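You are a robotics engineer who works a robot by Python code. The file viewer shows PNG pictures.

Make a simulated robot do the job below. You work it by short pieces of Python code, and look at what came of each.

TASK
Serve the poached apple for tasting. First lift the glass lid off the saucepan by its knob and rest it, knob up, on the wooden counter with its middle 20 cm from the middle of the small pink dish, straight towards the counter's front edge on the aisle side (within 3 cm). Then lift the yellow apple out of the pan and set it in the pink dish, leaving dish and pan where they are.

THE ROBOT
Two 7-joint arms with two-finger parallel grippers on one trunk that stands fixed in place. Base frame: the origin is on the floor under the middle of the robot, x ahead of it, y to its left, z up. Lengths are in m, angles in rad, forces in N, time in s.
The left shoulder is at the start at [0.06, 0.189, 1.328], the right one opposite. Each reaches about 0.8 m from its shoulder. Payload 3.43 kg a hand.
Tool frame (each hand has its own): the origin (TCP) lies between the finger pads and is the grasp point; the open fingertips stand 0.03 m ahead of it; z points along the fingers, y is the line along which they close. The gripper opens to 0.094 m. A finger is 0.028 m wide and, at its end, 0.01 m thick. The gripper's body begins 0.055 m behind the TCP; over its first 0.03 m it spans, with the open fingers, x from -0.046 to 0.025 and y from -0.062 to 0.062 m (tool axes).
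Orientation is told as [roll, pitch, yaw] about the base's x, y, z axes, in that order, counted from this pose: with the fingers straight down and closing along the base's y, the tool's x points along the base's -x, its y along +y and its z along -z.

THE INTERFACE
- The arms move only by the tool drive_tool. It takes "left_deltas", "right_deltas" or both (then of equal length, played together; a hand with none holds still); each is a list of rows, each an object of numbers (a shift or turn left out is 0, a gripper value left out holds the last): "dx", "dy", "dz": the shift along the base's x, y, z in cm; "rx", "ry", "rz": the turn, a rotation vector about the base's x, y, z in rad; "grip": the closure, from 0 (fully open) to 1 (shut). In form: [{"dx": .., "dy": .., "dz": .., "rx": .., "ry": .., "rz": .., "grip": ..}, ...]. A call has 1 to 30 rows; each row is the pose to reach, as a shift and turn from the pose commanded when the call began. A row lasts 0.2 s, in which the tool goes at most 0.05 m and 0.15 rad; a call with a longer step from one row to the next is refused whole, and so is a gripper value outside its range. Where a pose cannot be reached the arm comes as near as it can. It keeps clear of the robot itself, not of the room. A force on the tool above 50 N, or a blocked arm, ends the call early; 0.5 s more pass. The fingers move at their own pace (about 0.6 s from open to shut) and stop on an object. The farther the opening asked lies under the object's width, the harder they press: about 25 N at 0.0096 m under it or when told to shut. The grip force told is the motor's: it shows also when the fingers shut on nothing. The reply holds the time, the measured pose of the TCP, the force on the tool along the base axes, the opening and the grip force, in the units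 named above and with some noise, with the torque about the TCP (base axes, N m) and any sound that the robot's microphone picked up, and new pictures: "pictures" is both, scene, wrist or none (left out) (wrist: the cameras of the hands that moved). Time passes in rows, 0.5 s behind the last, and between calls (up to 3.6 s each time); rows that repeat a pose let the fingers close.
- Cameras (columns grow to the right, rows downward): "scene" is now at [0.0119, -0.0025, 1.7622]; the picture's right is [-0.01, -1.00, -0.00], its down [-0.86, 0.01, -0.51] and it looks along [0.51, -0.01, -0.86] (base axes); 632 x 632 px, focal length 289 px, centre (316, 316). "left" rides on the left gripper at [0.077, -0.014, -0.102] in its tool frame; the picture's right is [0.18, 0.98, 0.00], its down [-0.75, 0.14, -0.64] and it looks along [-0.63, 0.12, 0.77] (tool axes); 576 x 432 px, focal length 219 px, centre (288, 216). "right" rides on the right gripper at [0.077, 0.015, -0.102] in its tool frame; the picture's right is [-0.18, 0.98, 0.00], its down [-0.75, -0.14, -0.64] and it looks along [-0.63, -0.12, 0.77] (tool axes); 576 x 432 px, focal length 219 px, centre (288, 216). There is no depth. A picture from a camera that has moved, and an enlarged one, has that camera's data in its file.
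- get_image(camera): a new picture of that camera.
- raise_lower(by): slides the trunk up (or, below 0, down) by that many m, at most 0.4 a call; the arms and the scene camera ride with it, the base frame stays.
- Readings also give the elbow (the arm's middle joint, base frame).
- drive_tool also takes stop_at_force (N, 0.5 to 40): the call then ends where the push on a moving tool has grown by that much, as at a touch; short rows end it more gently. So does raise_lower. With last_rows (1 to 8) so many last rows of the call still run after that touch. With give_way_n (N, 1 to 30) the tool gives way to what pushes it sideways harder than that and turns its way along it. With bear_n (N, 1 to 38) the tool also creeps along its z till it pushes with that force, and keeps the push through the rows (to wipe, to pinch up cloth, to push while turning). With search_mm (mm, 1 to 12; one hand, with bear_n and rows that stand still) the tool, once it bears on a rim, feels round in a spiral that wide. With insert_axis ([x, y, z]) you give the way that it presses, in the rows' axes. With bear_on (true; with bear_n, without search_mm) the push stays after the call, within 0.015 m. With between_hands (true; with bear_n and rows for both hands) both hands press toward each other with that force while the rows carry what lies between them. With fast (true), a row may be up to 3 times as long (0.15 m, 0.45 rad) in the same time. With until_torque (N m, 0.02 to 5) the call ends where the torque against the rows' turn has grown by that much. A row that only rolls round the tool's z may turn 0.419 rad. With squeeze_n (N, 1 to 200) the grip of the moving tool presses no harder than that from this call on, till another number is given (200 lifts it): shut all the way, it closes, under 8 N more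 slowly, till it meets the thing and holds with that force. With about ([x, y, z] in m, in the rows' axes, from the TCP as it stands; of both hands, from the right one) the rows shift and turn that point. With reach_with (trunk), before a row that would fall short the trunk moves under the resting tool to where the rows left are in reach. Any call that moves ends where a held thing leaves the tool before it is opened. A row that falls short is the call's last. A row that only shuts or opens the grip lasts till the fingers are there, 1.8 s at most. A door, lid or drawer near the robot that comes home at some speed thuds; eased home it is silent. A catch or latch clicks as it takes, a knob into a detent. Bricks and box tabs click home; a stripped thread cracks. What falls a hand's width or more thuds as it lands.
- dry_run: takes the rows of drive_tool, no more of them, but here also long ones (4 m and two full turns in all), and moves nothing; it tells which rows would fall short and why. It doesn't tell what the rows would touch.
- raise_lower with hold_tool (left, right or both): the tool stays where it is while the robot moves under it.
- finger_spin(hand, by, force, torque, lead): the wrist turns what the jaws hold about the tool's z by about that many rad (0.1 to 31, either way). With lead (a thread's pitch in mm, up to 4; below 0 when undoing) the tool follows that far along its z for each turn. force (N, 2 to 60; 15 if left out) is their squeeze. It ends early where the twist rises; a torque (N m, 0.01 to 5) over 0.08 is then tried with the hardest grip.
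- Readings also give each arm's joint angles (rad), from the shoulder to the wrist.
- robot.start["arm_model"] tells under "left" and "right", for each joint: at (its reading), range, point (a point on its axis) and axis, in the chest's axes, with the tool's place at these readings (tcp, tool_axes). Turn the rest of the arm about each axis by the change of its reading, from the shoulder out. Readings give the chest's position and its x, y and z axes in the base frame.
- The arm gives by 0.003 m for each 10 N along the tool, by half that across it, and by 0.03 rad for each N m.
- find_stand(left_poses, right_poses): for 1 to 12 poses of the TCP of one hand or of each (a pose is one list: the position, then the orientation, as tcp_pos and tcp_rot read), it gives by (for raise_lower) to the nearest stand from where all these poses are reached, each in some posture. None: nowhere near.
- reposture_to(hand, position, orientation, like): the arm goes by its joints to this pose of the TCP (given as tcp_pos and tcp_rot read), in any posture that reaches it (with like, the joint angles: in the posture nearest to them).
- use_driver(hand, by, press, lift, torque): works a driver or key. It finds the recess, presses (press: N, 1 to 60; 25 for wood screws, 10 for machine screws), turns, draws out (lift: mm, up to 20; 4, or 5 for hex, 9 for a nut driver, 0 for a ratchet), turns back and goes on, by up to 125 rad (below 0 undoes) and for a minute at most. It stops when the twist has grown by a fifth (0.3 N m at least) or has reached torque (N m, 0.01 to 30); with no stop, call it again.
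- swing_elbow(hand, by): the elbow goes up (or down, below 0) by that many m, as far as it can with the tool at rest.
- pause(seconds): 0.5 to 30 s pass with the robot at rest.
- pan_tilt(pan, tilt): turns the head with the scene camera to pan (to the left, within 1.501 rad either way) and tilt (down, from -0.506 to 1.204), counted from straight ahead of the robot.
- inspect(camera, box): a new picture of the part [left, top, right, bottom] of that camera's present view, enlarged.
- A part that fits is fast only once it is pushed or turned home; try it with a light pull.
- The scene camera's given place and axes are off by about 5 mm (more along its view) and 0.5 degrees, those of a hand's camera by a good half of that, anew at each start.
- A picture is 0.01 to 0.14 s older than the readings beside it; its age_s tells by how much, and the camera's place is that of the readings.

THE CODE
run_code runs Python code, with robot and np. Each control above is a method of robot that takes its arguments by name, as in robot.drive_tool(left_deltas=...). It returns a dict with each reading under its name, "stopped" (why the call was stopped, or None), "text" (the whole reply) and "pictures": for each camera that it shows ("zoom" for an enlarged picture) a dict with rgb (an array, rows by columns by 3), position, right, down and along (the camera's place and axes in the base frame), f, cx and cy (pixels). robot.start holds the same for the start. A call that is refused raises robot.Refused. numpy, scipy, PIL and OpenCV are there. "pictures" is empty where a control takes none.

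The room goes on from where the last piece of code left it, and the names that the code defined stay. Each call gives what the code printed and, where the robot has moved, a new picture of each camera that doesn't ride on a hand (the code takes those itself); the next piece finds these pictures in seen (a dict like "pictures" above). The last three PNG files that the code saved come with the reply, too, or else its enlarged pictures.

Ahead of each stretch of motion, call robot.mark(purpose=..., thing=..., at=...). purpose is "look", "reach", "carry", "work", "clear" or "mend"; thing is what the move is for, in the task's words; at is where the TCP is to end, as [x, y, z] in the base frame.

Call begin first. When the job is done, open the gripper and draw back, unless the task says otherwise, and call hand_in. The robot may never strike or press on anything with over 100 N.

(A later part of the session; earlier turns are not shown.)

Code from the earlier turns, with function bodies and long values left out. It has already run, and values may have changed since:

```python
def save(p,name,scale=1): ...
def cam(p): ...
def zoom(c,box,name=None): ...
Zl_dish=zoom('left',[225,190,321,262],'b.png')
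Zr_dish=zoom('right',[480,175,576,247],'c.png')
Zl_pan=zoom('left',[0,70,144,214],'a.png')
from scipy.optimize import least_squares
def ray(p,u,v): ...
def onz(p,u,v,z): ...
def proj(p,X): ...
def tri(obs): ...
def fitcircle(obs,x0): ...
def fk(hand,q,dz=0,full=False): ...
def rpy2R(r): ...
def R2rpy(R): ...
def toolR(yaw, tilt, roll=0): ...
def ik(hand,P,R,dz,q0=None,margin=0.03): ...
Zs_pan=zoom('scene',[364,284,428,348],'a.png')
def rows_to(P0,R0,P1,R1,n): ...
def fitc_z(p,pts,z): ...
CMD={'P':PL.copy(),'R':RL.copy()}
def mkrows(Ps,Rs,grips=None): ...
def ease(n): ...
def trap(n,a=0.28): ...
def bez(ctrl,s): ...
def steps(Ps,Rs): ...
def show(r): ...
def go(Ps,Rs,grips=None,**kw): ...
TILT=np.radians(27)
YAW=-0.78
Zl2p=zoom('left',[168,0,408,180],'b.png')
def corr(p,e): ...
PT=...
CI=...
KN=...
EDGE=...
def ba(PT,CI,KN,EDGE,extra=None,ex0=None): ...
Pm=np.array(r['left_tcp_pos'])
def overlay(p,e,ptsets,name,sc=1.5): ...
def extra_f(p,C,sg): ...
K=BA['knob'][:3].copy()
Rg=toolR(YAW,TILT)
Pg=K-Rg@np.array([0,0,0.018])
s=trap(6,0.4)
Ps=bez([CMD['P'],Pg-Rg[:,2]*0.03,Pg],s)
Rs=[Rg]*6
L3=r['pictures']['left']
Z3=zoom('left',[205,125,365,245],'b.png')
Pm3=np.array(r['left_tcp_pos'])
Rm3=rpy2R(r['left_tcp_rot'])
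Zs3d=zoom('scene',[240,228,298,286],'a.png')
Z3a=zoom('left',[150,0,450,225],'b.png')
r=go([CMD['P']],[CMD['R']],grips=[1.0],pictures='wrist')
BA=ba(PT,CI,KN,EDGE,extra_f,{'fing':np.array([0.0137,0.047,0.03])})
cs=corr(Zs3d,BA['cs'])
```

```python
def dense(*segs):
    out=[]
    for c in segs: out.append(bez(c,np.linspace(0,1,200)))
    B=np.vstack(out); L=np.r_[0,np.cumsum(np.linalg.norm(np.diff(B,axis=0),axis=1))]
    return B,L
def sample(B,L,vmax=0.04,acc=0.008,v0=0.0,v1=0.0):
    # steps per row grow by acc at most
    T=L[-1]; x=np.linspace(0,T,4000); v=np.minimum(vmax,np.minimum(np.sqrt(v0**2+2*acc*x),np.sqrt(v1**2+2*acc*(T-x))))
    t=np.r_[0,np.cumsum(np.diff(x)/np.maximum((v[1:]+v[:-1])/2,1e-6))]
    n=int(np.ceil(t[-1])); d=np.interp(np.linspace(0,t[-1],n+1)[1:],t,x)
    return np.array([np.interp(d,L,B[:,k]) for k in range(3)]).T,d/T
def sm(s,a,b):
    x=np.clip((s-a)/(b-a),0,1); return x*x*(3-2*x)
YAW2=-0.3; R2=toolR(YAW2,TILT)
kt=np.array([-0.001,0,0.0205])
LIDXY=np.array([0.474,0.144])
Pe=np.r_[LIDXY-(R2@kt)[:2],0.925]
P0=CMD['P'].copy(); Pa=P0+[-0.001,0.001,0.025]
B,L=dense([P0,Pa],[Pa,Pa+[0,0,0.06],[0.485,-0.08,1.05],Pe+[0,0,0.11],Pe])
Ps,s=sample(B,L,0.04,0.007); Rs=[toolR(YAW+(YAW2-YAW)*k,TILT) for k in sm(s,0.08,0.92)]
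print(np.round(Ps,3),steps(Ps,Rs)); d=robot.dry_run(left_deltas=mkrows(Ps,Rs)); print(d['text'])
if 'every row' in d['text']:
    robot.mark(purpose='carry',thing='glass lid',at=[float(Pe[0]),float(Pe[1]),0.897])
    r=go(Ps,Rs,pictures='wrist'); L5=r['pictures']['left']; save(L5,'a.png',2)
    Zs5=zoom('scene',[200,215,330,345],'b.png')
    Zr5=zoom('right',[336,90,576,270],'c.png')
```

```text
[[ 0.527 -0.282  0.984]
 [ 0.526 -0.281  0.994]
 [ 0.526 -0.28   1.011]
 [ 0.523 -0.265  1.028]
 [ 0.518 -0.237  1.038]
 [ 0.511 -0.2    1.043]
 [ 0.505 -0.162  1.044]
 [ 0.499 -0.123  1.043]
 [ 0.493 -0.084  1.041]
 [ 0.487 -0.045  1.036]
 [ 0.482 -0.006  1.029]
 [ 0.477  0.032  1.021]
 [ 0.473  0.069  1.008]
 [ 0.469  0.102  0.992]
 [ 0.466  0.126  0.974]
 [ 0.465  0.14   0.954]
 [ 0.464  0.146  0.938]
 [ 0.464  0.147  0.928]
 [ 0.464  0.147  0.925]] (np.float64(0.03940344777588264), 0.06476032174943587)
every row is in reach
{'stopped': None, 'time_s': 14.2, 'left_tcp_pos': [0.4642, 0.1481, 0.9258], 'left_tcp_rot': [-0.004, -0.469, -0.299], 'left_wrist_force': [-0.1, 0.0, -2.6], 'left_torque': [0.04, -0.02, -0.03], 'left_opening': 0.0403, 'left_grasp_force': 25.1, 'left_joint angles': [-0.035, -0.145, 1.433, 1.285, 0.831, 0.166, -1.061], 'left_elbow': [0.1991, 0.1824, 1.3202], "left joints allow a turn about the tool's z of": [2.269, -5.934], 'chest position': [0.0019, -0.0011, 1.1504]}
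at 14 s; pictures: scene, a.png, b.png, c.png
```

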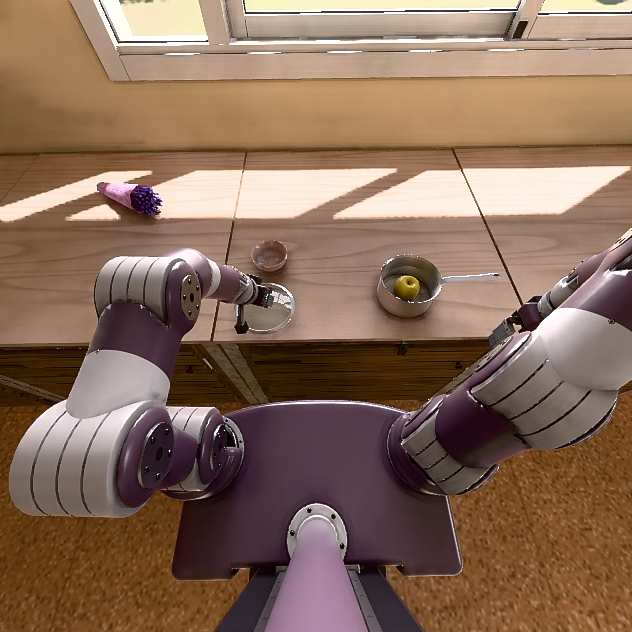

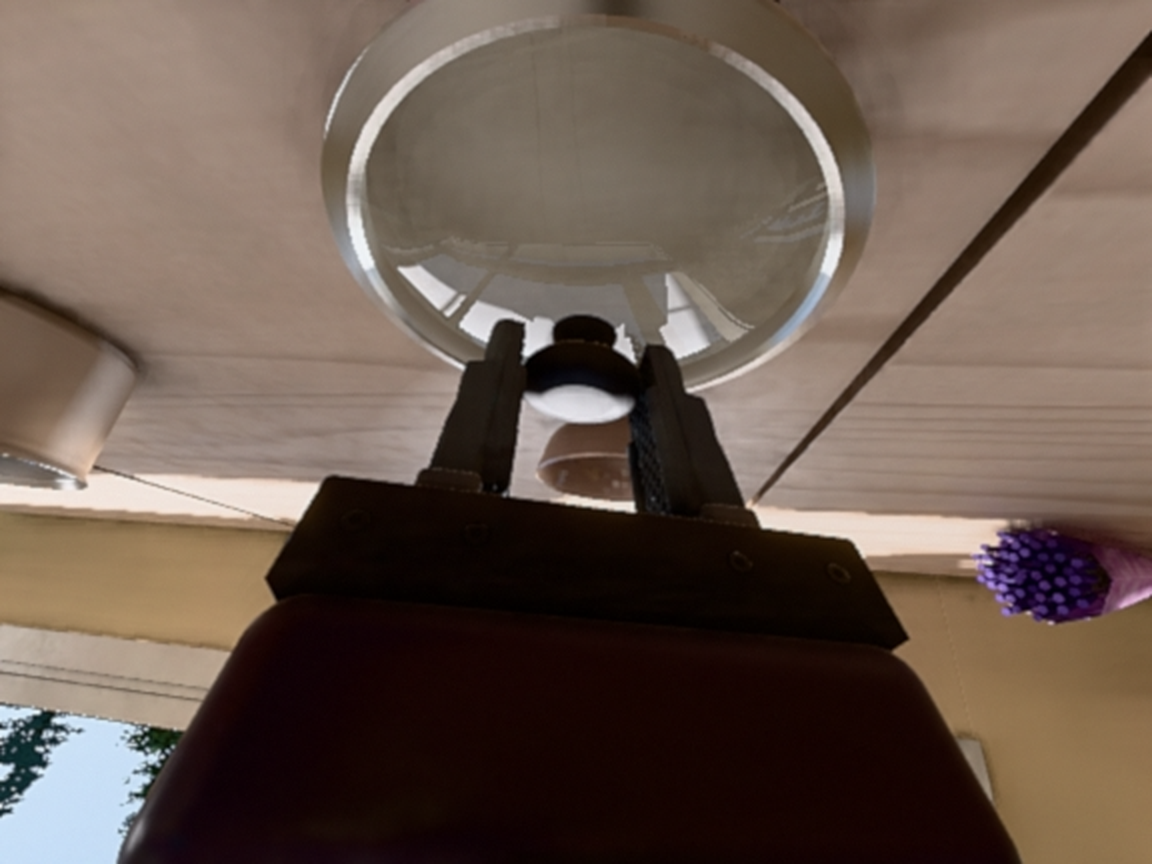

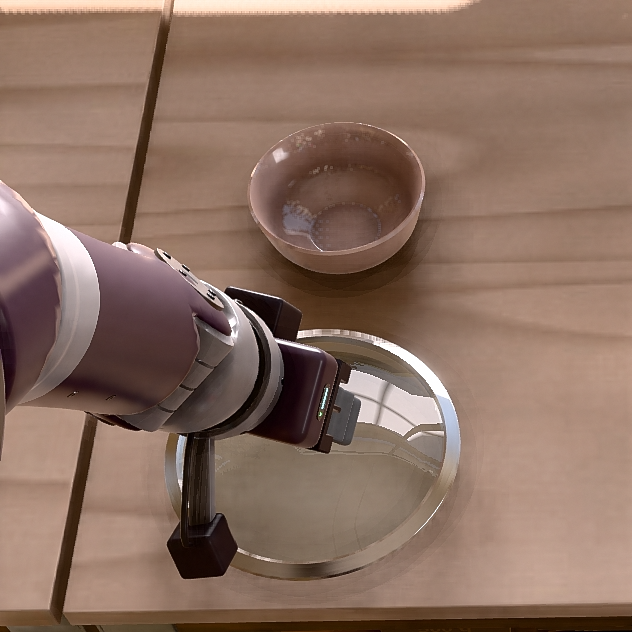

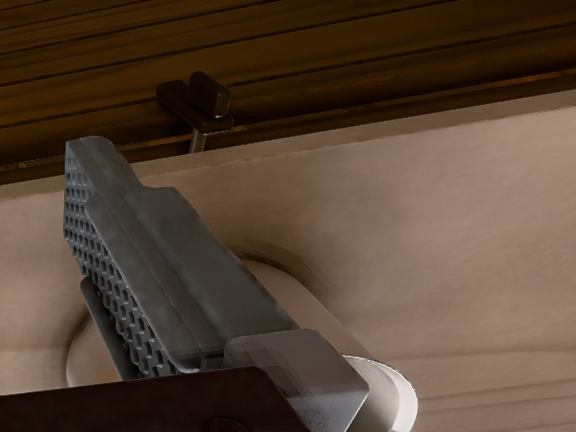

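```python
Zs5a=zoom('scene',[372,250,446,324],'b.png'); print(cam(Zs5a))
Ps=[CMD['P']+[0,0,-d] for d in (0.005,0.010,0.015,0.019,0.023,0.026,0.029,0.032,0.035,0.038,0.041,0.044)]
r=go(Ps,[CMD['R']]*len(Ps),stop_at_force=3.0,pictures='wrist'); L6=r['pictures']['left']; save(L6,'a.png',2)
```

```text
{'position': array([ 0.0117, -0.002 ,  1.5846]), 'right': array([-1.260e-02, -9.999e-01, -7.000e-04]), 'down': array([-0.8572,  0.0112, -0.5149]), 'along': array([ 0.5149, -0.0059, -0.8573]), 'f': 2468.8, 'cx': -478.3, 'cy': 563.7, 'age_s': 0.017}
{'stopped': "stopped in row 9 (left hand): the force on the tool changed by as much as was asked; the commanded pose now lies on the row's line, as far along as the tool got", 'time_s': 16.5, 'left_tcp_pos': [0.4642, 0.1477, 0.8979], 'left_tcp_rot': [-0.004, -0.469, -0.299], 'left_wrist_force': [-0.2, -0.2, -1.2], 'left_torque': [0.05, -0.04, -0.04], 'left_opening': 0.0403, 'left_grasp_force': 25.2, 'left_joint angles': [-0.038, -0.106, 1.534, 1.171, 0.962, 0.147, -1.19], 'left_elbow': [0.2054, 0.1836, 1.294], "left joints allow a turn about the tool's z of": [2.094, -5.934], 'chest position': [0.0012, -0.0016, 1.1488]}
time_s: 16.5
left_tcp_pos: [0.4642, 0.1477, 0.8979]
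left_tcp_rot: [-0.004, -0.469, -0.299]
left_wrist_force: [-0.2, -0.2, -1.2]
left_torque: [0.05, -0.04, -0.04]
left_opening: 0.0403
left_grasp_force: 25.2
left_joint angles: [-0.038, -0.106, 1.534, 1.171, 0.962, 0.147, -1.19]
left_elbow: [0.2054, 0.1836, 1.294]
right_tcp_pos: [0.2905, -0.464, 1.012]
right_tcp_rot: [0.001, 0.001, -0.002]
right_wrist_force: [-0.5, -0.2, 0.2]
right_torque: [0.01, 0.01, -0.02]
right_opening: 0.094
right_grasp_force: 0.1
right_joint angles: [0.874, 0.305, 0.293, 1.888, 0.0, 0.656, -0.873]
right_elbow: [0.1658, -0.3156, 1.4121]
left joints allow a turn about the tool's z of: [2.094, -5.934]
trunk travel left (down, up): [-0.721, 0.269]
chest position: [0.0012, -0.0016, 1.1488]
chest axes: [[1.0, 0.0, -0.0012], [0.0, 1.0, 0.0008], [0.0012, -0.0008, 1.0]]
head pan, tilt: [-0.012, 1.028]
stopped in row 9 (left hand): the force on the tool changed by as much as was asked; the commanded pose now lies on the row's line, as far along as the tool got
at 16 s; pictures: scene, b.png, a.png
```

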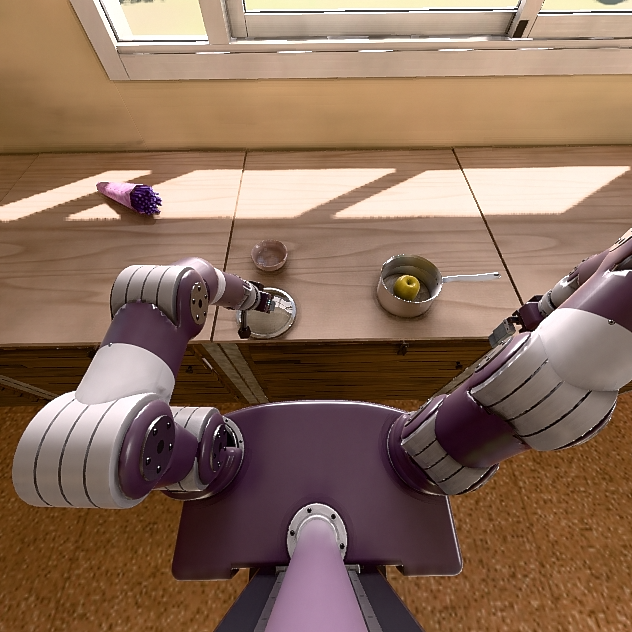

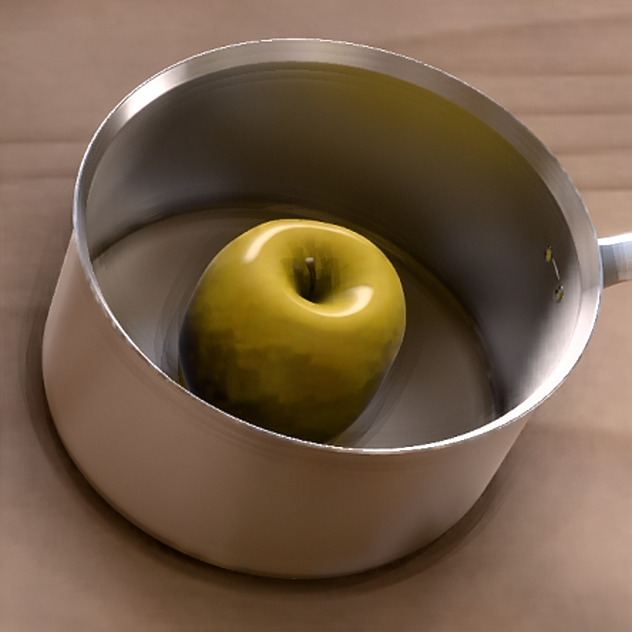

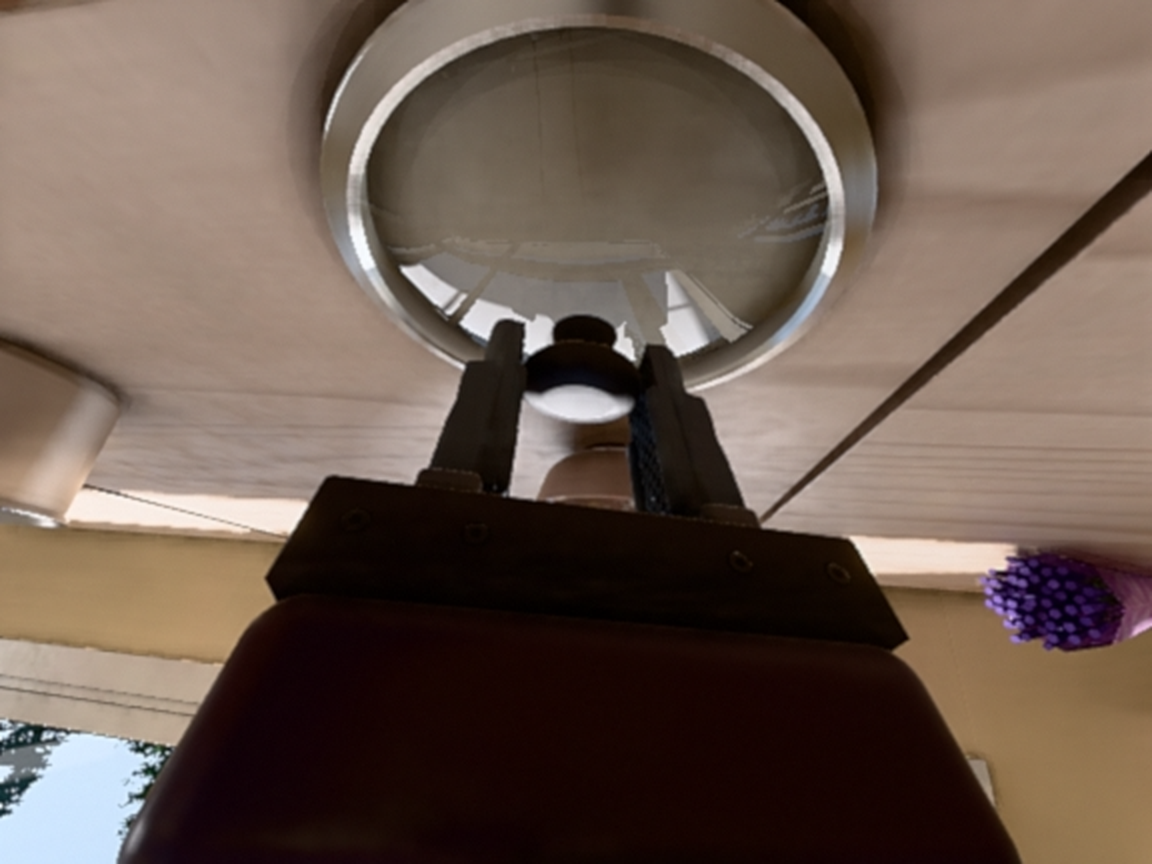

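```python
Zl6=zoom('left',[250,190,346,262])
AP=[('s','s5',Zs5a,[(179,345),(186,310),(208,268),(235,239),(265,223),(300,219),(345,228),(380,250),(400,280),(406,320),(398,358),(380,390),(355,420),(330,442),(183,380)]),
    ('s','s0',Zs_pan,[(178,345),(190,297),(215,260),(250,231),(290,225),(375,255),(394,285),(399,325),(390,365),(365,410),(335,438),(185,385)]),
    ('l','l3',Z3a,[(201,170),(204,128),(222,85),(255,59),(295,52),(335,67),(360,98),(372,145),(367,200),(350,240),(320,265),(280,272),(240,260),(212,225)]),
    ('l','l2',Zl2p,[(215,190),(219,140),(238,100),(270,73),(305,67),(345,85),(372,118),(382,170),(376,220),(355,262),(325,283),(290,288),(250,275),(225,238)])]
def prof(a,ph): # radius at polar angle ph (0 = up)
    return a[0]+a[1]*np.cos(2*ph)+a[2]*np.cos(3*ph)+a[3]*np.cos(4*ph)
def apple_res(x,AP,E):
    c=x[:3]; out=[]
    for o in AP:
        cc=corr(o[2],E['c'+o[0]]+E.get('v'+o[1],0))
        for u,v in o[3]:
            a,d=ray(cc,u,v); t0=(c-a)@d; X=a+np.outer(t0+np.linspace(-0.03,0.03,121),d)-c
            rr=np.linalg.norm(X,axis=1); out.append((rr-prof(x[3:],np.arccos(X[:,2]/rr))).min())
    return np.r_[out,0.1*x[4:]]
sA=least_squares(apple_res,[0.535,-0.286,0.87,0.038,0,0,0],args=(AP,BA),x_scale=0.01); print(np.round(sA.x,4),np.round(sA.fun*1000,1))
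ph=np.radians(np.arange(0,181,10)); rr=prof(sA.x[3:],ph); print(np.round(np.c_[rr*np.sin(ph),sA.x[2]+rr*np.cos(ph)],4))
cs=corr(Zs5a,BA['cs'])
pan_out=[(73,215),(85,155),(130,92),(205,51),(295,38),(390,53),(490,104),(565,180),(602,280),(588,350),(540,405),(470,440),(380,454),(290,443),(200,405),(120,335),(84,268)]
pan_in=[(87,215),(100,165),(145,108),(215,72),(295,61),(385,74),(475,118),(545,188),(578,270),(565,345),(530,398)]
for z in (0.91,0.915,0.92): print(z,fitc_z(cs,pan_out,z),fitc_z(cs,pan_in,z-0.006))
base=[(42,360),(55,420),(95,485),(160,542),(230,571),(300,578),(380,565),(440,535),(480,492)]
for z in (0.828,0.832,0.836): print(z,fitc_z(cs,base,z))
```

```text
[ 5.335e-01 -2.876e-01  8.610e-01  4.030e-02  8.000e-04  7.000e-04
 -2.100e-03] [-0.2  0.2 -0.  -0.2 -0.1 -0.7 -0.6  0.   0.1 -0.1  0.2 -1.2 -1.7  0.3
 -0.  -0.4 -0.1 -0.9 -0.  -1.   1.2  1.2  0.5  0.4 -0.2  0.7 -0.2 -0.6
  0.6  0.9  0.2 -0.   0.2  0.2  0.5  0.4  0.7  0.6 -0.3 -0.1 -1.2 -0.5
  0.4  0.1  0.3  0.2 -0.6 -0.1  0.   0.2  0.4  0.1 -0.   0.9 -0.9  0.1
  0.1 -0.2]
[[0.     0.9008]
 [0.007  0.9006]
 [0.014  0.8995]
 [0.0209 0.8972]
 [0.027  0.8933]
 [0.0318 0.8877]
 [0.0349 0.8812]
 [0.0364 0.8743]
 [0.0371 0.8676]
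 [0.0375 0.861 ]
 [0.0378 0.8544]
 [0.0376 0.8474]
 [0.0361 0.8402]
 [0.0328 0.8335]
 [0.0275 0.8283]
 [0.0209 0.8248]
 [0.0138 0.8232]
 [0.0068 0.8227]
 [0.     0.8227]]
0.91 (array([ 0.5393, -0.2903,  0.0906]), np.float64(0.0015)) (array([ 0.54  , -0.2909,  0.0849]), np.float64(0.0009))
0.915 (array([ 0.5354, -0.2882,  0.0899]), np.float64(0.0015)) (array([ 0.5361, -0.2888,  0.0843]), np.float64(0.0009))
0.92 (array([ 0.5315, -0.2861,  0.0892]), np.float64(0.0015)) (array([ 0.5322, -0.2867,  0.0836]), np.float64(0.0009))
0.828 (array([ 0.5332, -0.2876,  0.0839]), np.float64(0.001))
0.832 (array([ 0.5305, -0.2861,  0.0835]), np.float64(0.001))
0.836 (array([ 0.5277, -0.2846,  0.0831]), np.float64(0.001))
at 16 s; pictures: 127_zoom.png
```

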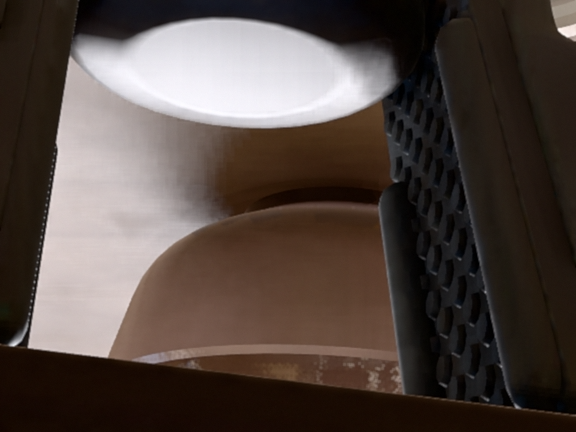

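```python
DS=[('l','l6',Zl6,[(110,356),(122,322),(138,287),(155,261),(185,238),(230,218),(280,205),(330,202),(375,205)]),
    ('l','l0',Zl_dish,[(150,205),(170,177),(200,152),(240,136),(280,132),(330,140),(370,162),(400,195),(415,222)]),
    ('s','s3',Zs3d,[(160,395),(185,427),(225,455),(270,469),(320,473),(380,463),(430,439),(470,404),(495,355)]),
    ('r','r0',Zr_dish,[(305,285),(291,255),(292,225),(310,190),(350,153),(410,119),(470,99),(530,91),(570,94)])]
D=BA['dish']
for o in DS:
    cc=corr(o[2],BA['c'+o[0]]+BA.get('v'+o[1],0))
    print(o[1],[round(min(np.hypot(*(onz(cc,u,v,z)[:2]-D[:2])) for u,v in o[3]),4) for z in np.arange(0.835,0.881,0.005)])
print(np.arange(0.835,0.881,0.005))
cc=corr(Zl6,BA['cl'])
print([np.round(onz(cc,u,v,0.8807),4) for u,v in [(135,359),(200,346),(300,345),(395,352)]])
AP.append(('l','l0',Zl_pan,[(2,245),(30,268),(60,281),(100,286),(135,284),(2,165),(18,154)]))
sA=least_squares(apple_res,sA.x,args=(AP,BA),x_scale=0.01); print(np.round(sA.x,4),np.round(sA.fun*1000,1))
PT['stem']=[('s','s0',Zs_pan,(301,272)),('l','l2',Zl2p,(302,250)),('s','s5',Zs5a,(310,260)),('l','l3',Z3a,(290,240)),('l','l0',Zl_pan,(47,244))]
print(tri([(corr(o[2],BA['c'+o[0]]),*o[3]) for o in PT['stem']]))
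```

```text
l6 [np.float64(0.0326), np.float64(0.0418), np.float64(0.0483), np.float64(0.0524), np.float64(0.054), np.float64(0.0562), np.float64(0.0573), np.float64(0.0579), np.float64(0.0604), np.float64(0.0686)]
l0 [np.float64(0.0382), np.float64(0.0423), np.float64(0.0463), np.float64(0.0498), np.float64(0.0518), np.float64(0.0539), np.float64(0.0551), np.float64(0.0565), np.float64(0.0583), np.float64(0.0603)]
s3 [np.float64(0.0379), np.float64(0.042), np.float64(0.0462), np.float64(0.0503), np.float64(0.0531), np.float64(0.0547), np.float64(0.0563), np.float64(0.0578), np.float64(0.0596), np.float64(0.0618)]
r0 [np.float64(0.0305), np.float64(0.0383), np.float64(0.0455), np.float64(0.0501), np.float64(0.0528), np.float64(0.0542), np.float64(0.0556), np.float64(0.0583), np.float64(0.0621), np.float64(0.0668)]
[0.835 0.84  0.845 0.85  0.855 0.86  0.865 0.87  0.875 0.88 ]
[array([0.6194, 0.103 , 0.8807]), array([0.6063, 0.1195, 0.8807]), array([0.602 , 0.1407, 0.8807]), array([0.604 , 0.1597, 0.8807])]
[ 5.326e-01 -2.870e-01  8.622e-01  4.070e-02  1.600e-03  6.000e-04
 -1.600e-03] [-0.1  0.3 -0.  -0.   0.  -0.6 -0.5  0.1  0.3  0.1  0.2 -1.1 -1.4  0.5
  0.2 -0.3 -0.1 -0.8  0.3 -0.7  1.6  1.6  0.7  0.4 -0.1  0.8 -0.1 -1.
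  0.3  0.7  0.  -0.2  0.2  0.2  0.5  0.4  0.8  0.5 -0.5 -0.3 -1.4 -0.9
  0.1 -0.1  0.1  0.  -0.6 -0.   0.1  0.3  0.6  0.3 -0.   0.8 -1.  -0.1
  0.4  0.  -1.6 -0.8  0.1  1.   0.2  0.1 -0.2]
(array([ 0.53496997, -0.28338575,  0.90094397]), [0.001, 0.0006, 0.0008, 0.0014, 0.0033])
at 16 s; pictures: none, as the robot has not moved
```

```python
CMD['R']=R2
robot.mark(purpose='clear',thing='glass lid',at=[float(CMD['P'][0]),float(CMD['P'][1]),0.94])
Rg=toolR(YAW,TILT)
A=np.array([0.533,-0.286,0.873])
Pga=A-Rg@np.array([0,0,0.02]); Ppre=Pga+[-0.008,0.008,0.08]; print(Pga,Ppre)
P0=CMD['P'].copy(); Pa=P0+[-0.004,0.001,0.03]
B,L=dense([P0,Pa],[Pa,Pa+[-0.008,0.002,0.07],[0.485,-0.08,1.03],Ppre+[-0.012,0.025,0.07],Ppre])
Ps,s=sample(B,L,0.046,0.011); Rs=[toolR(YAW2+(YAW-YAW2)*k,TILT) for k in sm(s,0.07,0.9)]
gr=[0.3*(1-k) for k in sm(s,0.05,0.5)]
print(np.round(Ps,3),steps(Ps,Rs)); d=robot.dry_run(left_deltas=mkrows(Ps,Rs,gr)); print(d['text'])
if 'every row' in d['text']:
    r=go([CMD['P']],[CMD['R']],grips=[0.3])
    if r['left_opening']>0.055:
        robot.mark(purpose='reach',thing='yellow apple',at=[float(v) for v in Ppre])
        r=go(Ps,Rs,gr,pictures='wrist'); L7=r['pictures']['left']; save(L7,'a.png',2)
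        Z7=zoom('left',[180,0,420,180],'b.png')
        Zs7=zoom('scene',[200,225,330,355],'c.png')
```

```text
[ 0.52654504 -0.27961436  0.89082013] [ 0.51854504 -0.27161436  0.97082013]
[[ 4.640e-01  1.480e-01  9.030e-01]
 [ 4.620e-01  1.480e-01  9.170e-01]
 [ 4.590e-01  1.460e-01  9.410e-01]
 [ 4.600e-01  1.220e-01  9.650e-01]
 [ 4.640e-01  8.400e-02  9.830e-01]
 [ 4.690e-01  4.300e-02  9.960e-01]
 [ 4.740e-01  1.000e-03  1.005e+00]
 [ 4.800e-01 -4.100e-02  1.012e+00]
 [ 4.860e-01 -8.400e-02  1.017e+00]
 [ 4.920e-01 -1.260e-01  1.019e+00]
 [ 4.980e-01 -1.690e-01  1.017e+00]
 [ 5.050e-01 -2.110e-01  1.012e+00]
 [ 5.110e-01 -2.420e-01  1.001e+00]
 [ 5.150e-01 -2.620e-01  9.870e-01]
 [ 5.180e-01 -2.700e-01  9.750e-01]
 [ 5.190e-01 -2.720e-01  9.710e-01]] (np.float64(0.043283419077785726), 0.07444470325986041)
every row is in reach
{'stopped': None, 'time_s': 17.0, 'left_tcp_pos': [0.4641, 0.148, 0.8982], 'left_tcp_rot': [-0.001, -0.468, -0.303], 'left_wrist_force': [-0.4, 0.4, 0.9], 'left_mean force': [-0.05, 0.19, -1.32], 'left_torque': [-0.03, 0.0, -0.01], 'left_opening': 0.066, 'left_grasp_force': 0.1, 'left_joint angles': [-0.038, -0.103, 1.531, 1.175, 0.958, 0.147, -1.189], 'left_elbow': [0.2062, 0.185, 1.2974], "left joints allow a turn about the tool's z of": [2.094, -5.934], 'chest position': [0.0009, -0.0016, 1.1489]}
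{'stopped': None, 'time_s': 20.6, 'left_tcp_pos': [0.5173, -0.2716, 0.9688], 'left_tcp_rot': [-0.004, -0.468, -0.778], 'left_wrist_force': [-0.1, -0.9, -0.2], 'left_torque': [0.02, 0.02, 0.02], 'left_opening': 0.0937, 'left_grasp_force': 0.1, 'left_joint angles': [-0.789, 1.201, -0.159, 1.054, -0.005, 0.576, 0.014], 'left_elbow': [0.273, -0.0294, 1.2595], "left joints allow a turn about the tool's z of": [2.967, -2.967], 'chest position': [0.0022, -0.0022, 1.1513]}
at 21 s; pictures: scene, a.png, b.png, c.png
```

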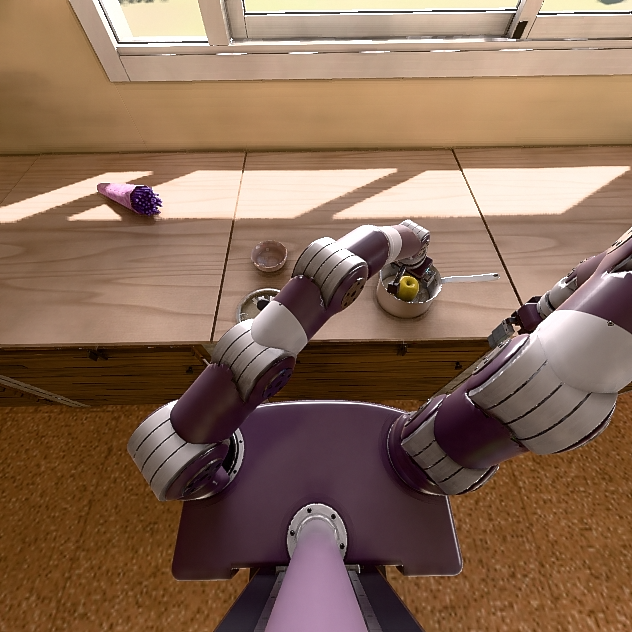

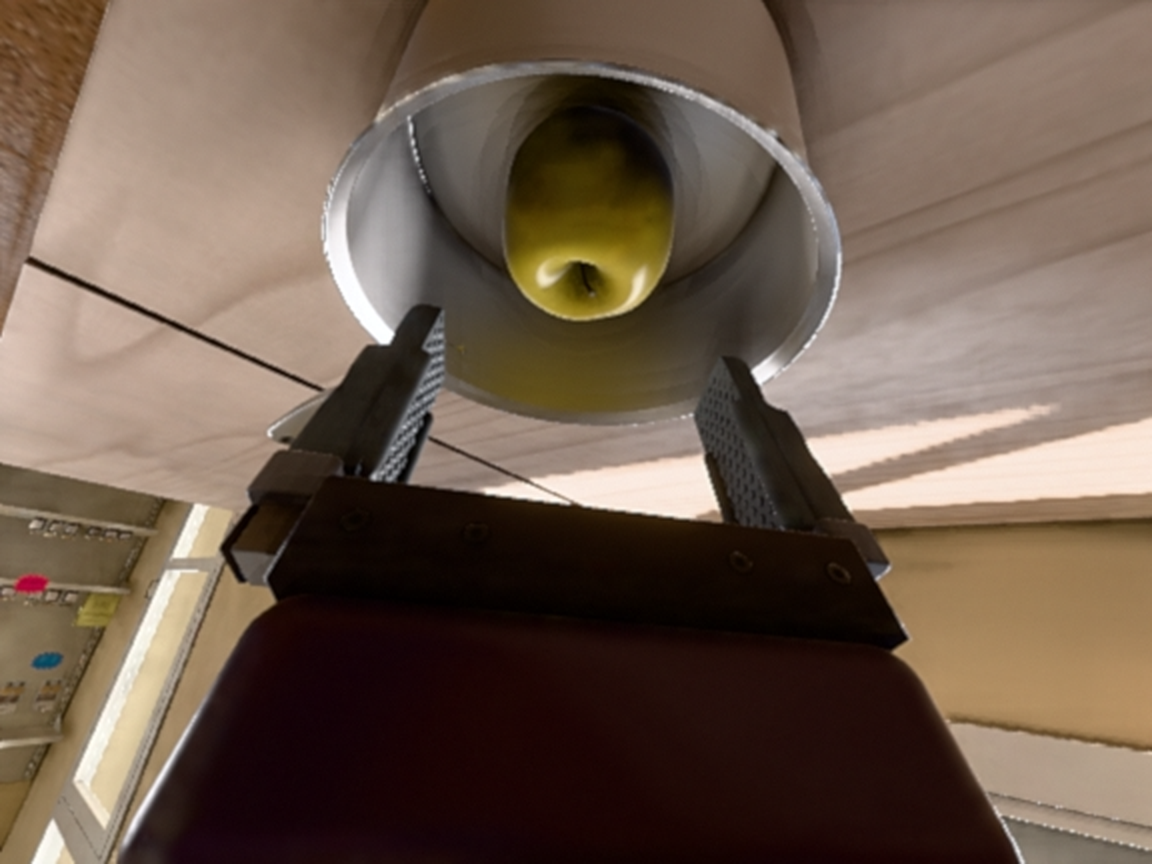

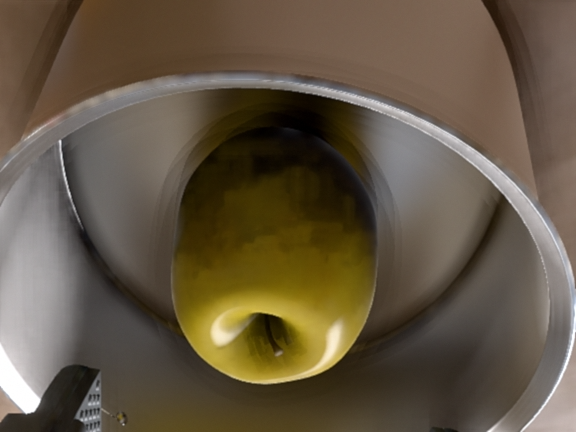

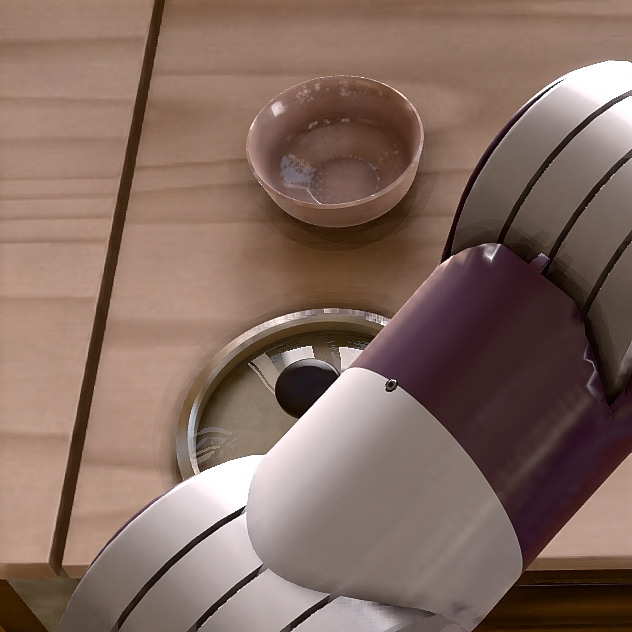

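```python
print('lid knob',onz(corr(Zs7,BA['cs']),308,388,0.880))
AP.append(('l','l7',Z7,[(171,280),(174,235),(182,192),(205,154),(240,133),(280,127),(320,140),(352,170),(372,210),(378,260),(372,305),(352,348),(320,374),(270,384),(225,373),(190,342)]))
AP2=[o for o in AP if o[1]!='s0']
sA=least_squares(apple_res,sA.x,args=(AP2,BA),x_scale=0.01); print(np.round(sA.x,4),np.round(sA.fun*1000,1))
ph=np.radians(np.arange(0,181,15)); rr=prof(sA.x[3:],ph); print(np.round(np.c_[rr*np.sin(ph),sA.x[2]+rr*np.cos(ph)],4))
PT['stem'].append(('l','l7',Z7,(279,353)))
print(tri([(corr(o[2],BA['c'+o[0]]),*o[3]) for o in PT['stem']]))
cl=corr(L7,BA['cl'])
rim7=[(u/2,v/2) for u,v in [(321,230),(335,170),(380,115),(470,70),(570,60),(680,82),(770,128),(825,190),(842,260),(825,320),(775,375),(680,417),(600,425),(520,417),(450,392),(360,320),(332,280)]]
for z in (0.913,0.916,0.919,0.922): print(z,fitc_z(cl,rim7,z))
Zs7p=zoom('scene',[370,230,460,320],'a.png')
```

```text
lid knob [0.4712725  0.14680359 0.88      ]
[ 5.317e-01 -2.863e-01  8.642e-01  3.990e-02  9.000e-04  8.000e-04
 -1.800e-03] [-0.1  0.2  0.  -0.   0.1 -0.5 -0.3  0.5  0.7  0.5  0.6 -0.7 -1.   1.1
  0.4 -1.   0.1  0.6  0.  -0.1  0.1  0.1  0.3  0.3  0.8  0.5 -0.4 -0.2
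 -1.4 -0.8  0.  -0.2  0.1  0.1 -0.5 -0.1  0.   0.4  0.7  0.4  0.2  1.
 -0.9 -0.2  0.4  0.1 -1.3 -0.3 -0.2  0.7 -0.2 -0.1  0.8  1.2  0.5  0.1
 -0.6 -1.4 -1.1 -0.   0.1  0.3  0.1 -0.4 -0.1 -0.1  0.1  0.1 -0.2]
[[0.     0.9039]
 [0.0104 0.9031]
 [0.0206 0.8999]
 [0.0291 0.8933]
 [0.0343 0.884 ]
 [0.0364 0.8739]
 [0.0372 0.8642]
 [0.0374 0.8542]
 [0.0356 0.8436]
 [0.0299 0.8343]
 [0.0206 0.8284]
 [0.0102 0.8263]
 [0.     0.826 ]]
(array([ 0.53477966, -0.28316945,  0.90148498]), [0.0009, 0.0005, 0.0006, 0.0013, 0.0035, 0.0008])
0.913 (array([ 0.5395, -0.2935,  0.0953]), np.float64(0.0015))
0.916 (array([ 0.5364, -0.2909,  0.0928]), np.float64(0.0015))
0.919 (array([ 0.5332, -0.2884,  0.0902]), np.float64(0.0014))
0.922 (array([ 0.5301, -0.2859,  0.0877]), np.float64(0.0014))
at 21 s; pictures: a.png
```

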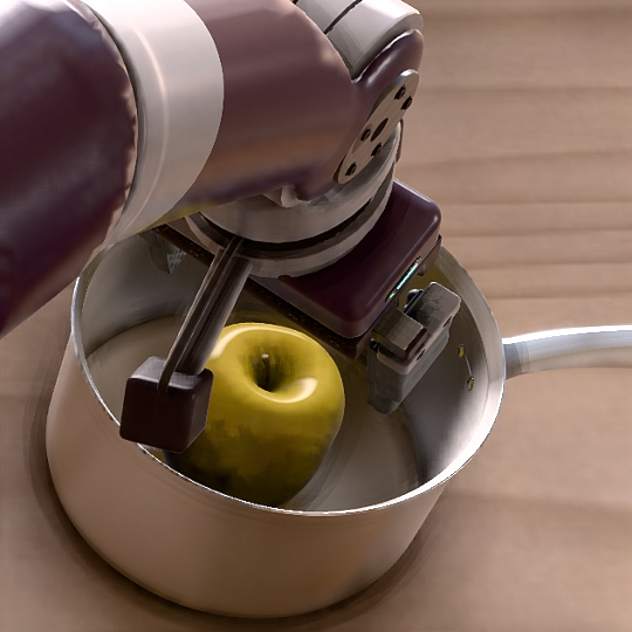

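```python
h=np.array([np.cos(YAW),np.sin(YAW),0])
tip=np.array([0.5322,-0.2860,0.863])+0.004*h
Pga=tip-Rg[:,2]*0.03; print(Pga)
B,L=dense([CMD['P'],Pga+[-0.002,0.002,0.035],Pga])
Ps,s=sample(B,L,0.022,0.005); Rs=[Rg]*len(Ps)
print(np.round(Ps,3)); d=robot.dry_run(left_deltas=mkrows(Ps,Rs)); print(d['text'])
if 'every row' in d['text']:
    robot.mark(purpose='reach',thing='yellow apple',at=[float(v) for v in Pga])
    r=go(Ps,Rs,pictures='wrist'); L8=r['pictures']['left']; save(L8,'a.png',2)
    Zs8=zoom('scene',[365,235,455,325],'b.png')
```

```text
[ 0.52536121 -0.27923465  0.8897302 ]
[[ 0.519 -0.272  0.969]
 [ 0.519 -0.273  0.963]
 [ 0.52  -0.274  0.953]
 [ 0.522 -0.275  0.939]
 [ 0.523 -0.277  0.922]
 [ 0.524 -0.278  0.908]
 [ 0.525 -0.279  0.898]
 [ 0.525 -0.279  0.892]
 [ 0.525 -0.279  0.89 ]]
every row is in reach
{'stopped': None, 'time_s': 22.8, 'left_tcp_pos': [0.5253, -0.2785, 0.8882], 'left_tcp_rot': [-0.004, -0.468, -0.778], 'left_wrist_force': [0.4, 0.2, 0.3], 'left_torque': [0.02, 0.02, 0.04], 'left_opening': 0.0937, 'left_grasp_force': 0.0, 'left_joint angles': [-0.789, 1.407, -0.136, 0.876, -0.007, 0.524, 0.016], 'left_elbow': [0.283, -0.0368, 1.1932], "left joints allow a turn about the tool's z of": [2.967, -2.967], 'chest position': [0.0021, -0.0022, 1.1513]}
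at 23 s; pictures: scene, a.png, b.png
```

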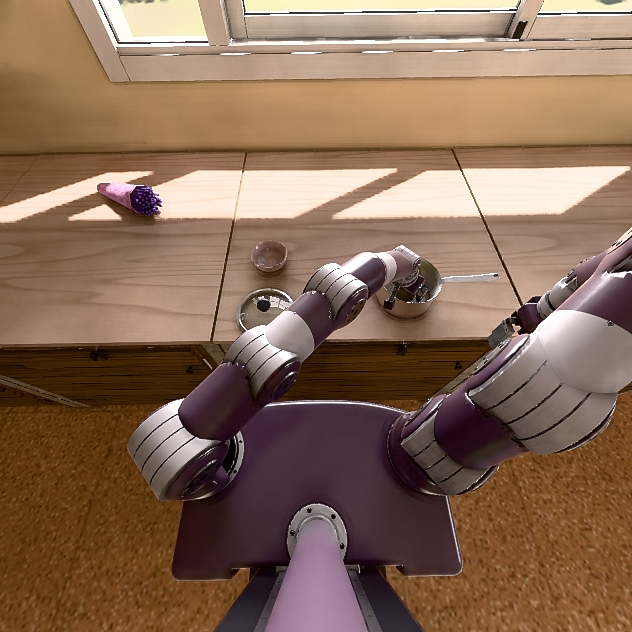

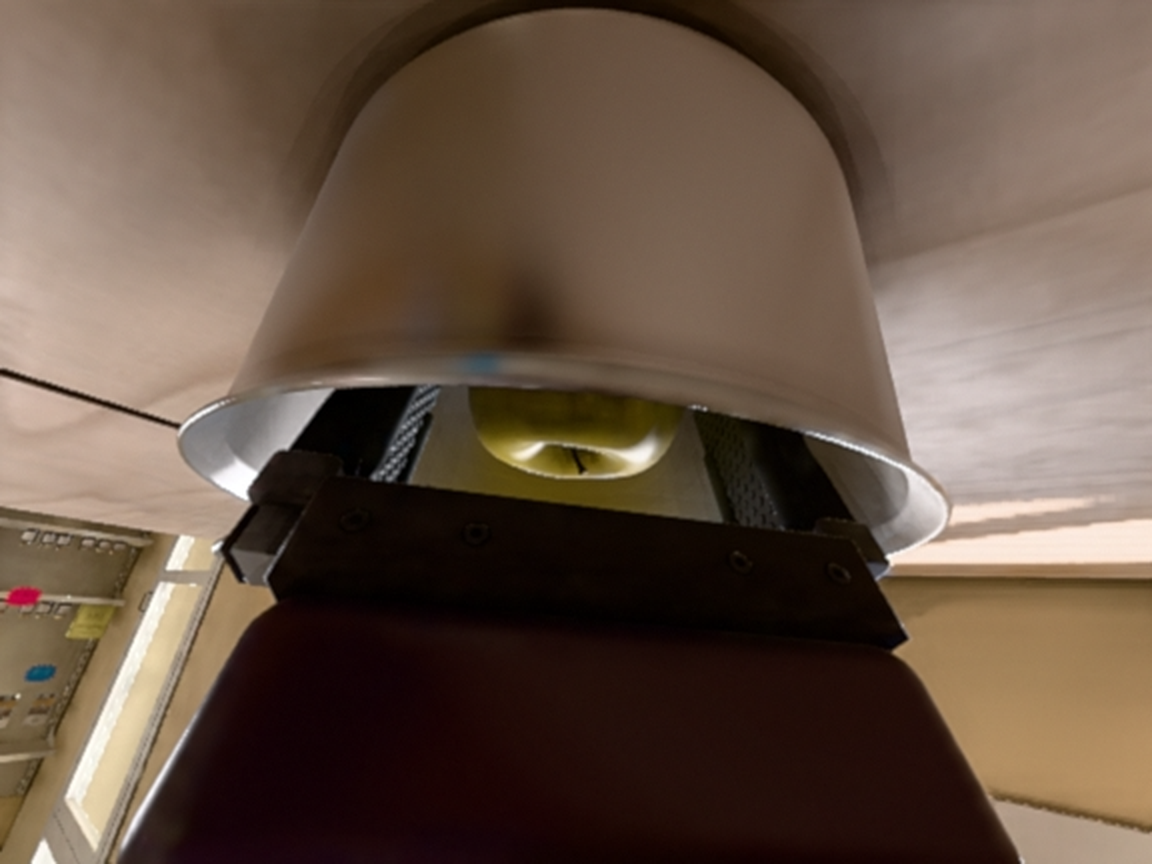

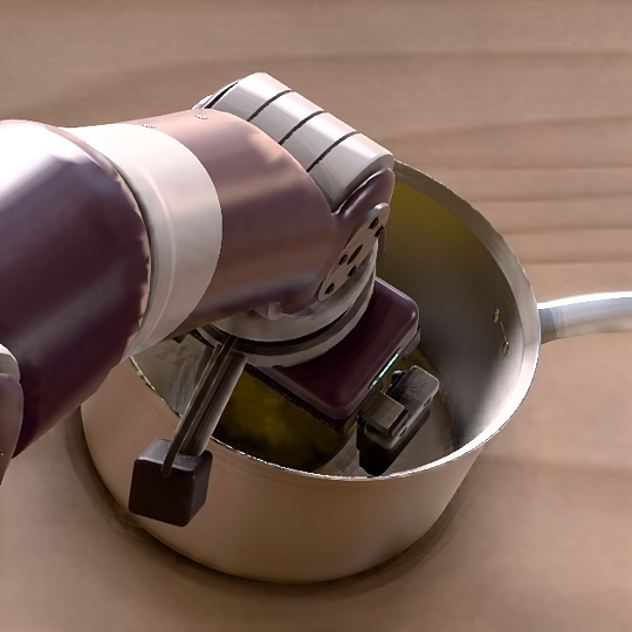

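```python
Z8=zoom('left',[215,170,365,282],'b.png')
r=go([CMD['P']],[CMD['R']],grips=[1.0],squeeze_n=14,pictures='wrist'); L9=r['pictures']['left']
Z9=zoom('left',[215,170,365,282],'c.png')
Pm9=np.array(r['left_tcp_pos']); Rm9=rpy2R(r['left_tcp_rot'])
```

```text
{'stopped': None, 'time_s': 24.3, 'left_tcp_pos': [0.5244, -0.2793, 0.8896], 'left_tcp_rot': [0.0, -0.469, -0.778], 'left_wrist_force': [-0.2, 0.3, -0.3], 'left_mean force': [0.17, -0.35, 0.06], 'left_torque': [0.03, -0.02, 0.03], 'left_opening': 0.0712, 'left_grasp_force': 14.0, 'left_joint angles': [-0.791, 1.403, -0.133, 0.88, -0.01, 0.518, 0.019], 'left_elbow': [0.2854, -0.037, 1.1937], "left joints allow a turn about the tool's z of": [2.967, -2.967], 'chest position': [0.0019, -0.0022, 1.1513]}
at 24 s; pictures: scene, b.png, c.png
```

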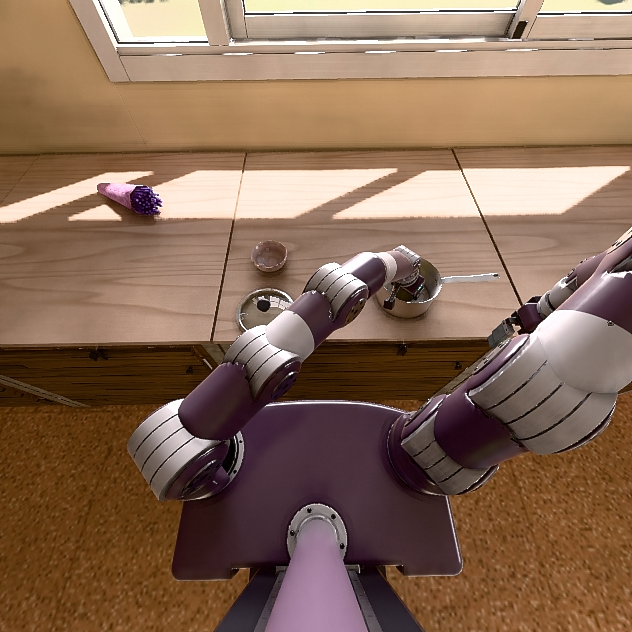

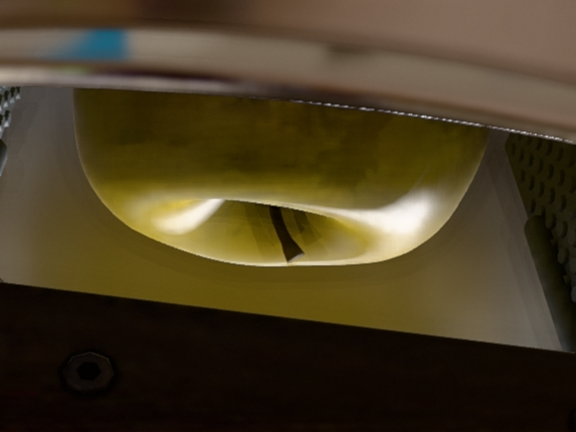

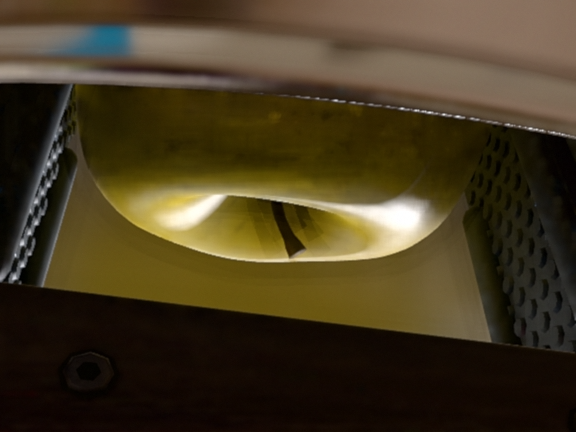

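```python
YAW3=-0.2; R3=toolR(YAW3,TILT)
at=Rm9.T@(np.array([0.5322,-0.286,0.866])-Pm9); at[1]=0; print(at)
Pe=np.r_[D[:2]-(R3@at)[:2],0.948]
P0=CMD['P'].copy(); Pa=P0+[-0.002,0.002,0.075]
B,L=dense([P0,Pa],[Pa,Pa+[-0.002,0.002,0.085],[0.585,-0.1,1.04],Pe+[0,0,0.11],Pe])
Ps,s=sample(B,L,0.04,0.007); Rs=[toolR(YAW+(YAW3-YAW)*k,TILT) for k in sm(s,0.17,0.92)]
print(np.round(Ps,3),steps(Ps,Rs)); d=robot.dry_run(left_deltas=mkrows(Ps,Rs)); print(d['text'])
if 'every row' in d['text']:
    robot.mark(purpose='carry',thing='yellow apple',at=[float(Pe[0]),float(Pe[1]),0.897])
    r=go(Ps,Rs,pictures='wrist'); L10=r['pictures']['left']; save(L10,'a.png',2)
    Z10=zoom('left',[190,70,410,235],'b.png')
    Zs10=zoom('scene',[220,205,320,305],'c.png')
    Pm10=np.array(r['left_tcp_pos']); Rm10=rpy2R(r['left_tcp_rot'])
```

```text
[0.00151626 0.         0.02568848]
[[ 0.525 -0.279  0.893]
 [ 0.525 -0.279  0.903]
 [ 0.525 -0.278  0.919]
 [ 0.524 -0.278  0.942]
 [ 0.523 -0.277  0.972]
 [ 0.529 -0.258  1.002]
 [ 0.54  -0.225  1.018]
 [ 0.552 -0.189  1.027]
 [ 0.564 -0.153  1.033]
 [ 0.576 -0.116  1.036]
 [ 0.588 -0.079  1.036]
 [ 0.601 -0.042  1.036]
 [ 0.612 -0.006  1.033]
 [ 0.624  0.031  1.028]
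 [ 0.636  0.067  1.02 ]
 [ 0.646  0.1    1.008]
 [ 0.654  0.124  0.993]
 [ 0.658  0.139  0.976]
 [ 0.66   0.144  0.961]
 [ 0.661  0.146  0.951]
 [ 0.661  0.146  0.948]] (np.float64(0.0387998472441849), 0.07632885671062273)
every row is in reach
{'stopped': 'stopped in row 13 (left hand): the held thing left the tool; the commanded pose is now the measured one', 'time_s': 27.2, 'left_tcp_pos': [0.5864, -0.0878, 1.0367], 'left_tcp_rot': [0.002, -0.471, -0.522], 'left_wrist_force': [0.3, 0.6, 0.8], 'left_torque': [0.0, 0.03, -0.01], 'left_opening': 0.0475, 'left_grasp_force': 0.1, 'left_joint angles': [-0.475, 0.838, -0.049, 1.384, 0.047, 0.494, -0.084], 'left_elbow': [0.2874, 0.0707, 1.3419], "left joints allow a turn about the tool's z of": [2.793, -3.142], 'chest position': [0.0012, -0.0023, 1.1514]}
time_s: 27.2
left_tcp_pos: [0.5864, -0.0878, 1.0367]
left_tcp_rot: [0.002, -0.471, -0.522]
left_wrist_force: [0.3, 0.6, 0.8]
left_torque: [0.0, 0.03, -0.01]
left_opening: 0.0475
left_grasp_force: 0.1
left_joint angles: [-0.475, 0.838, -0.049, 1.384, 0.047, 0.494, -0.084]
left_elbow: [0.2874, 0.0707, 1.3419]
right_tcp_pos: [0.2906, -0.4644, 1.0121]
right_tcp_rot: [0.002, 0.001, -0.002]
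right_wrist_force: [0.0, -0.9, -0.5]
right_torque: [0.01, 0.02, 0.02]
right_opening: 0.094
right_grasp_force: 0.1
right_joint angles: [0.874, 0.278, 0.356, 1.854, 0.0, 0.654, -0.874]
right_elbow: [0.1669, -0.3155, 1.4087]
left joints allow a turn about the tool's z of: [2.793, -3.142]
trunk travel left (down, up): [-0.724, 0.266]
chest position: [0.0012, -0.0023, 1.1514]
chest axes: [[1.0, 0.0001, -0.0013], [-0.0001, 1.0, 0.0025], [0.0013, -0.0025, 1.0]]
head pan, tilt: [-0.012, 1.028]
heard: thud
stopped in row 13 (left hand): the held thing left the tool; the commanded pose is now the measured one
at 29 s; pictures: scene, a.png, b.png, c.png
```

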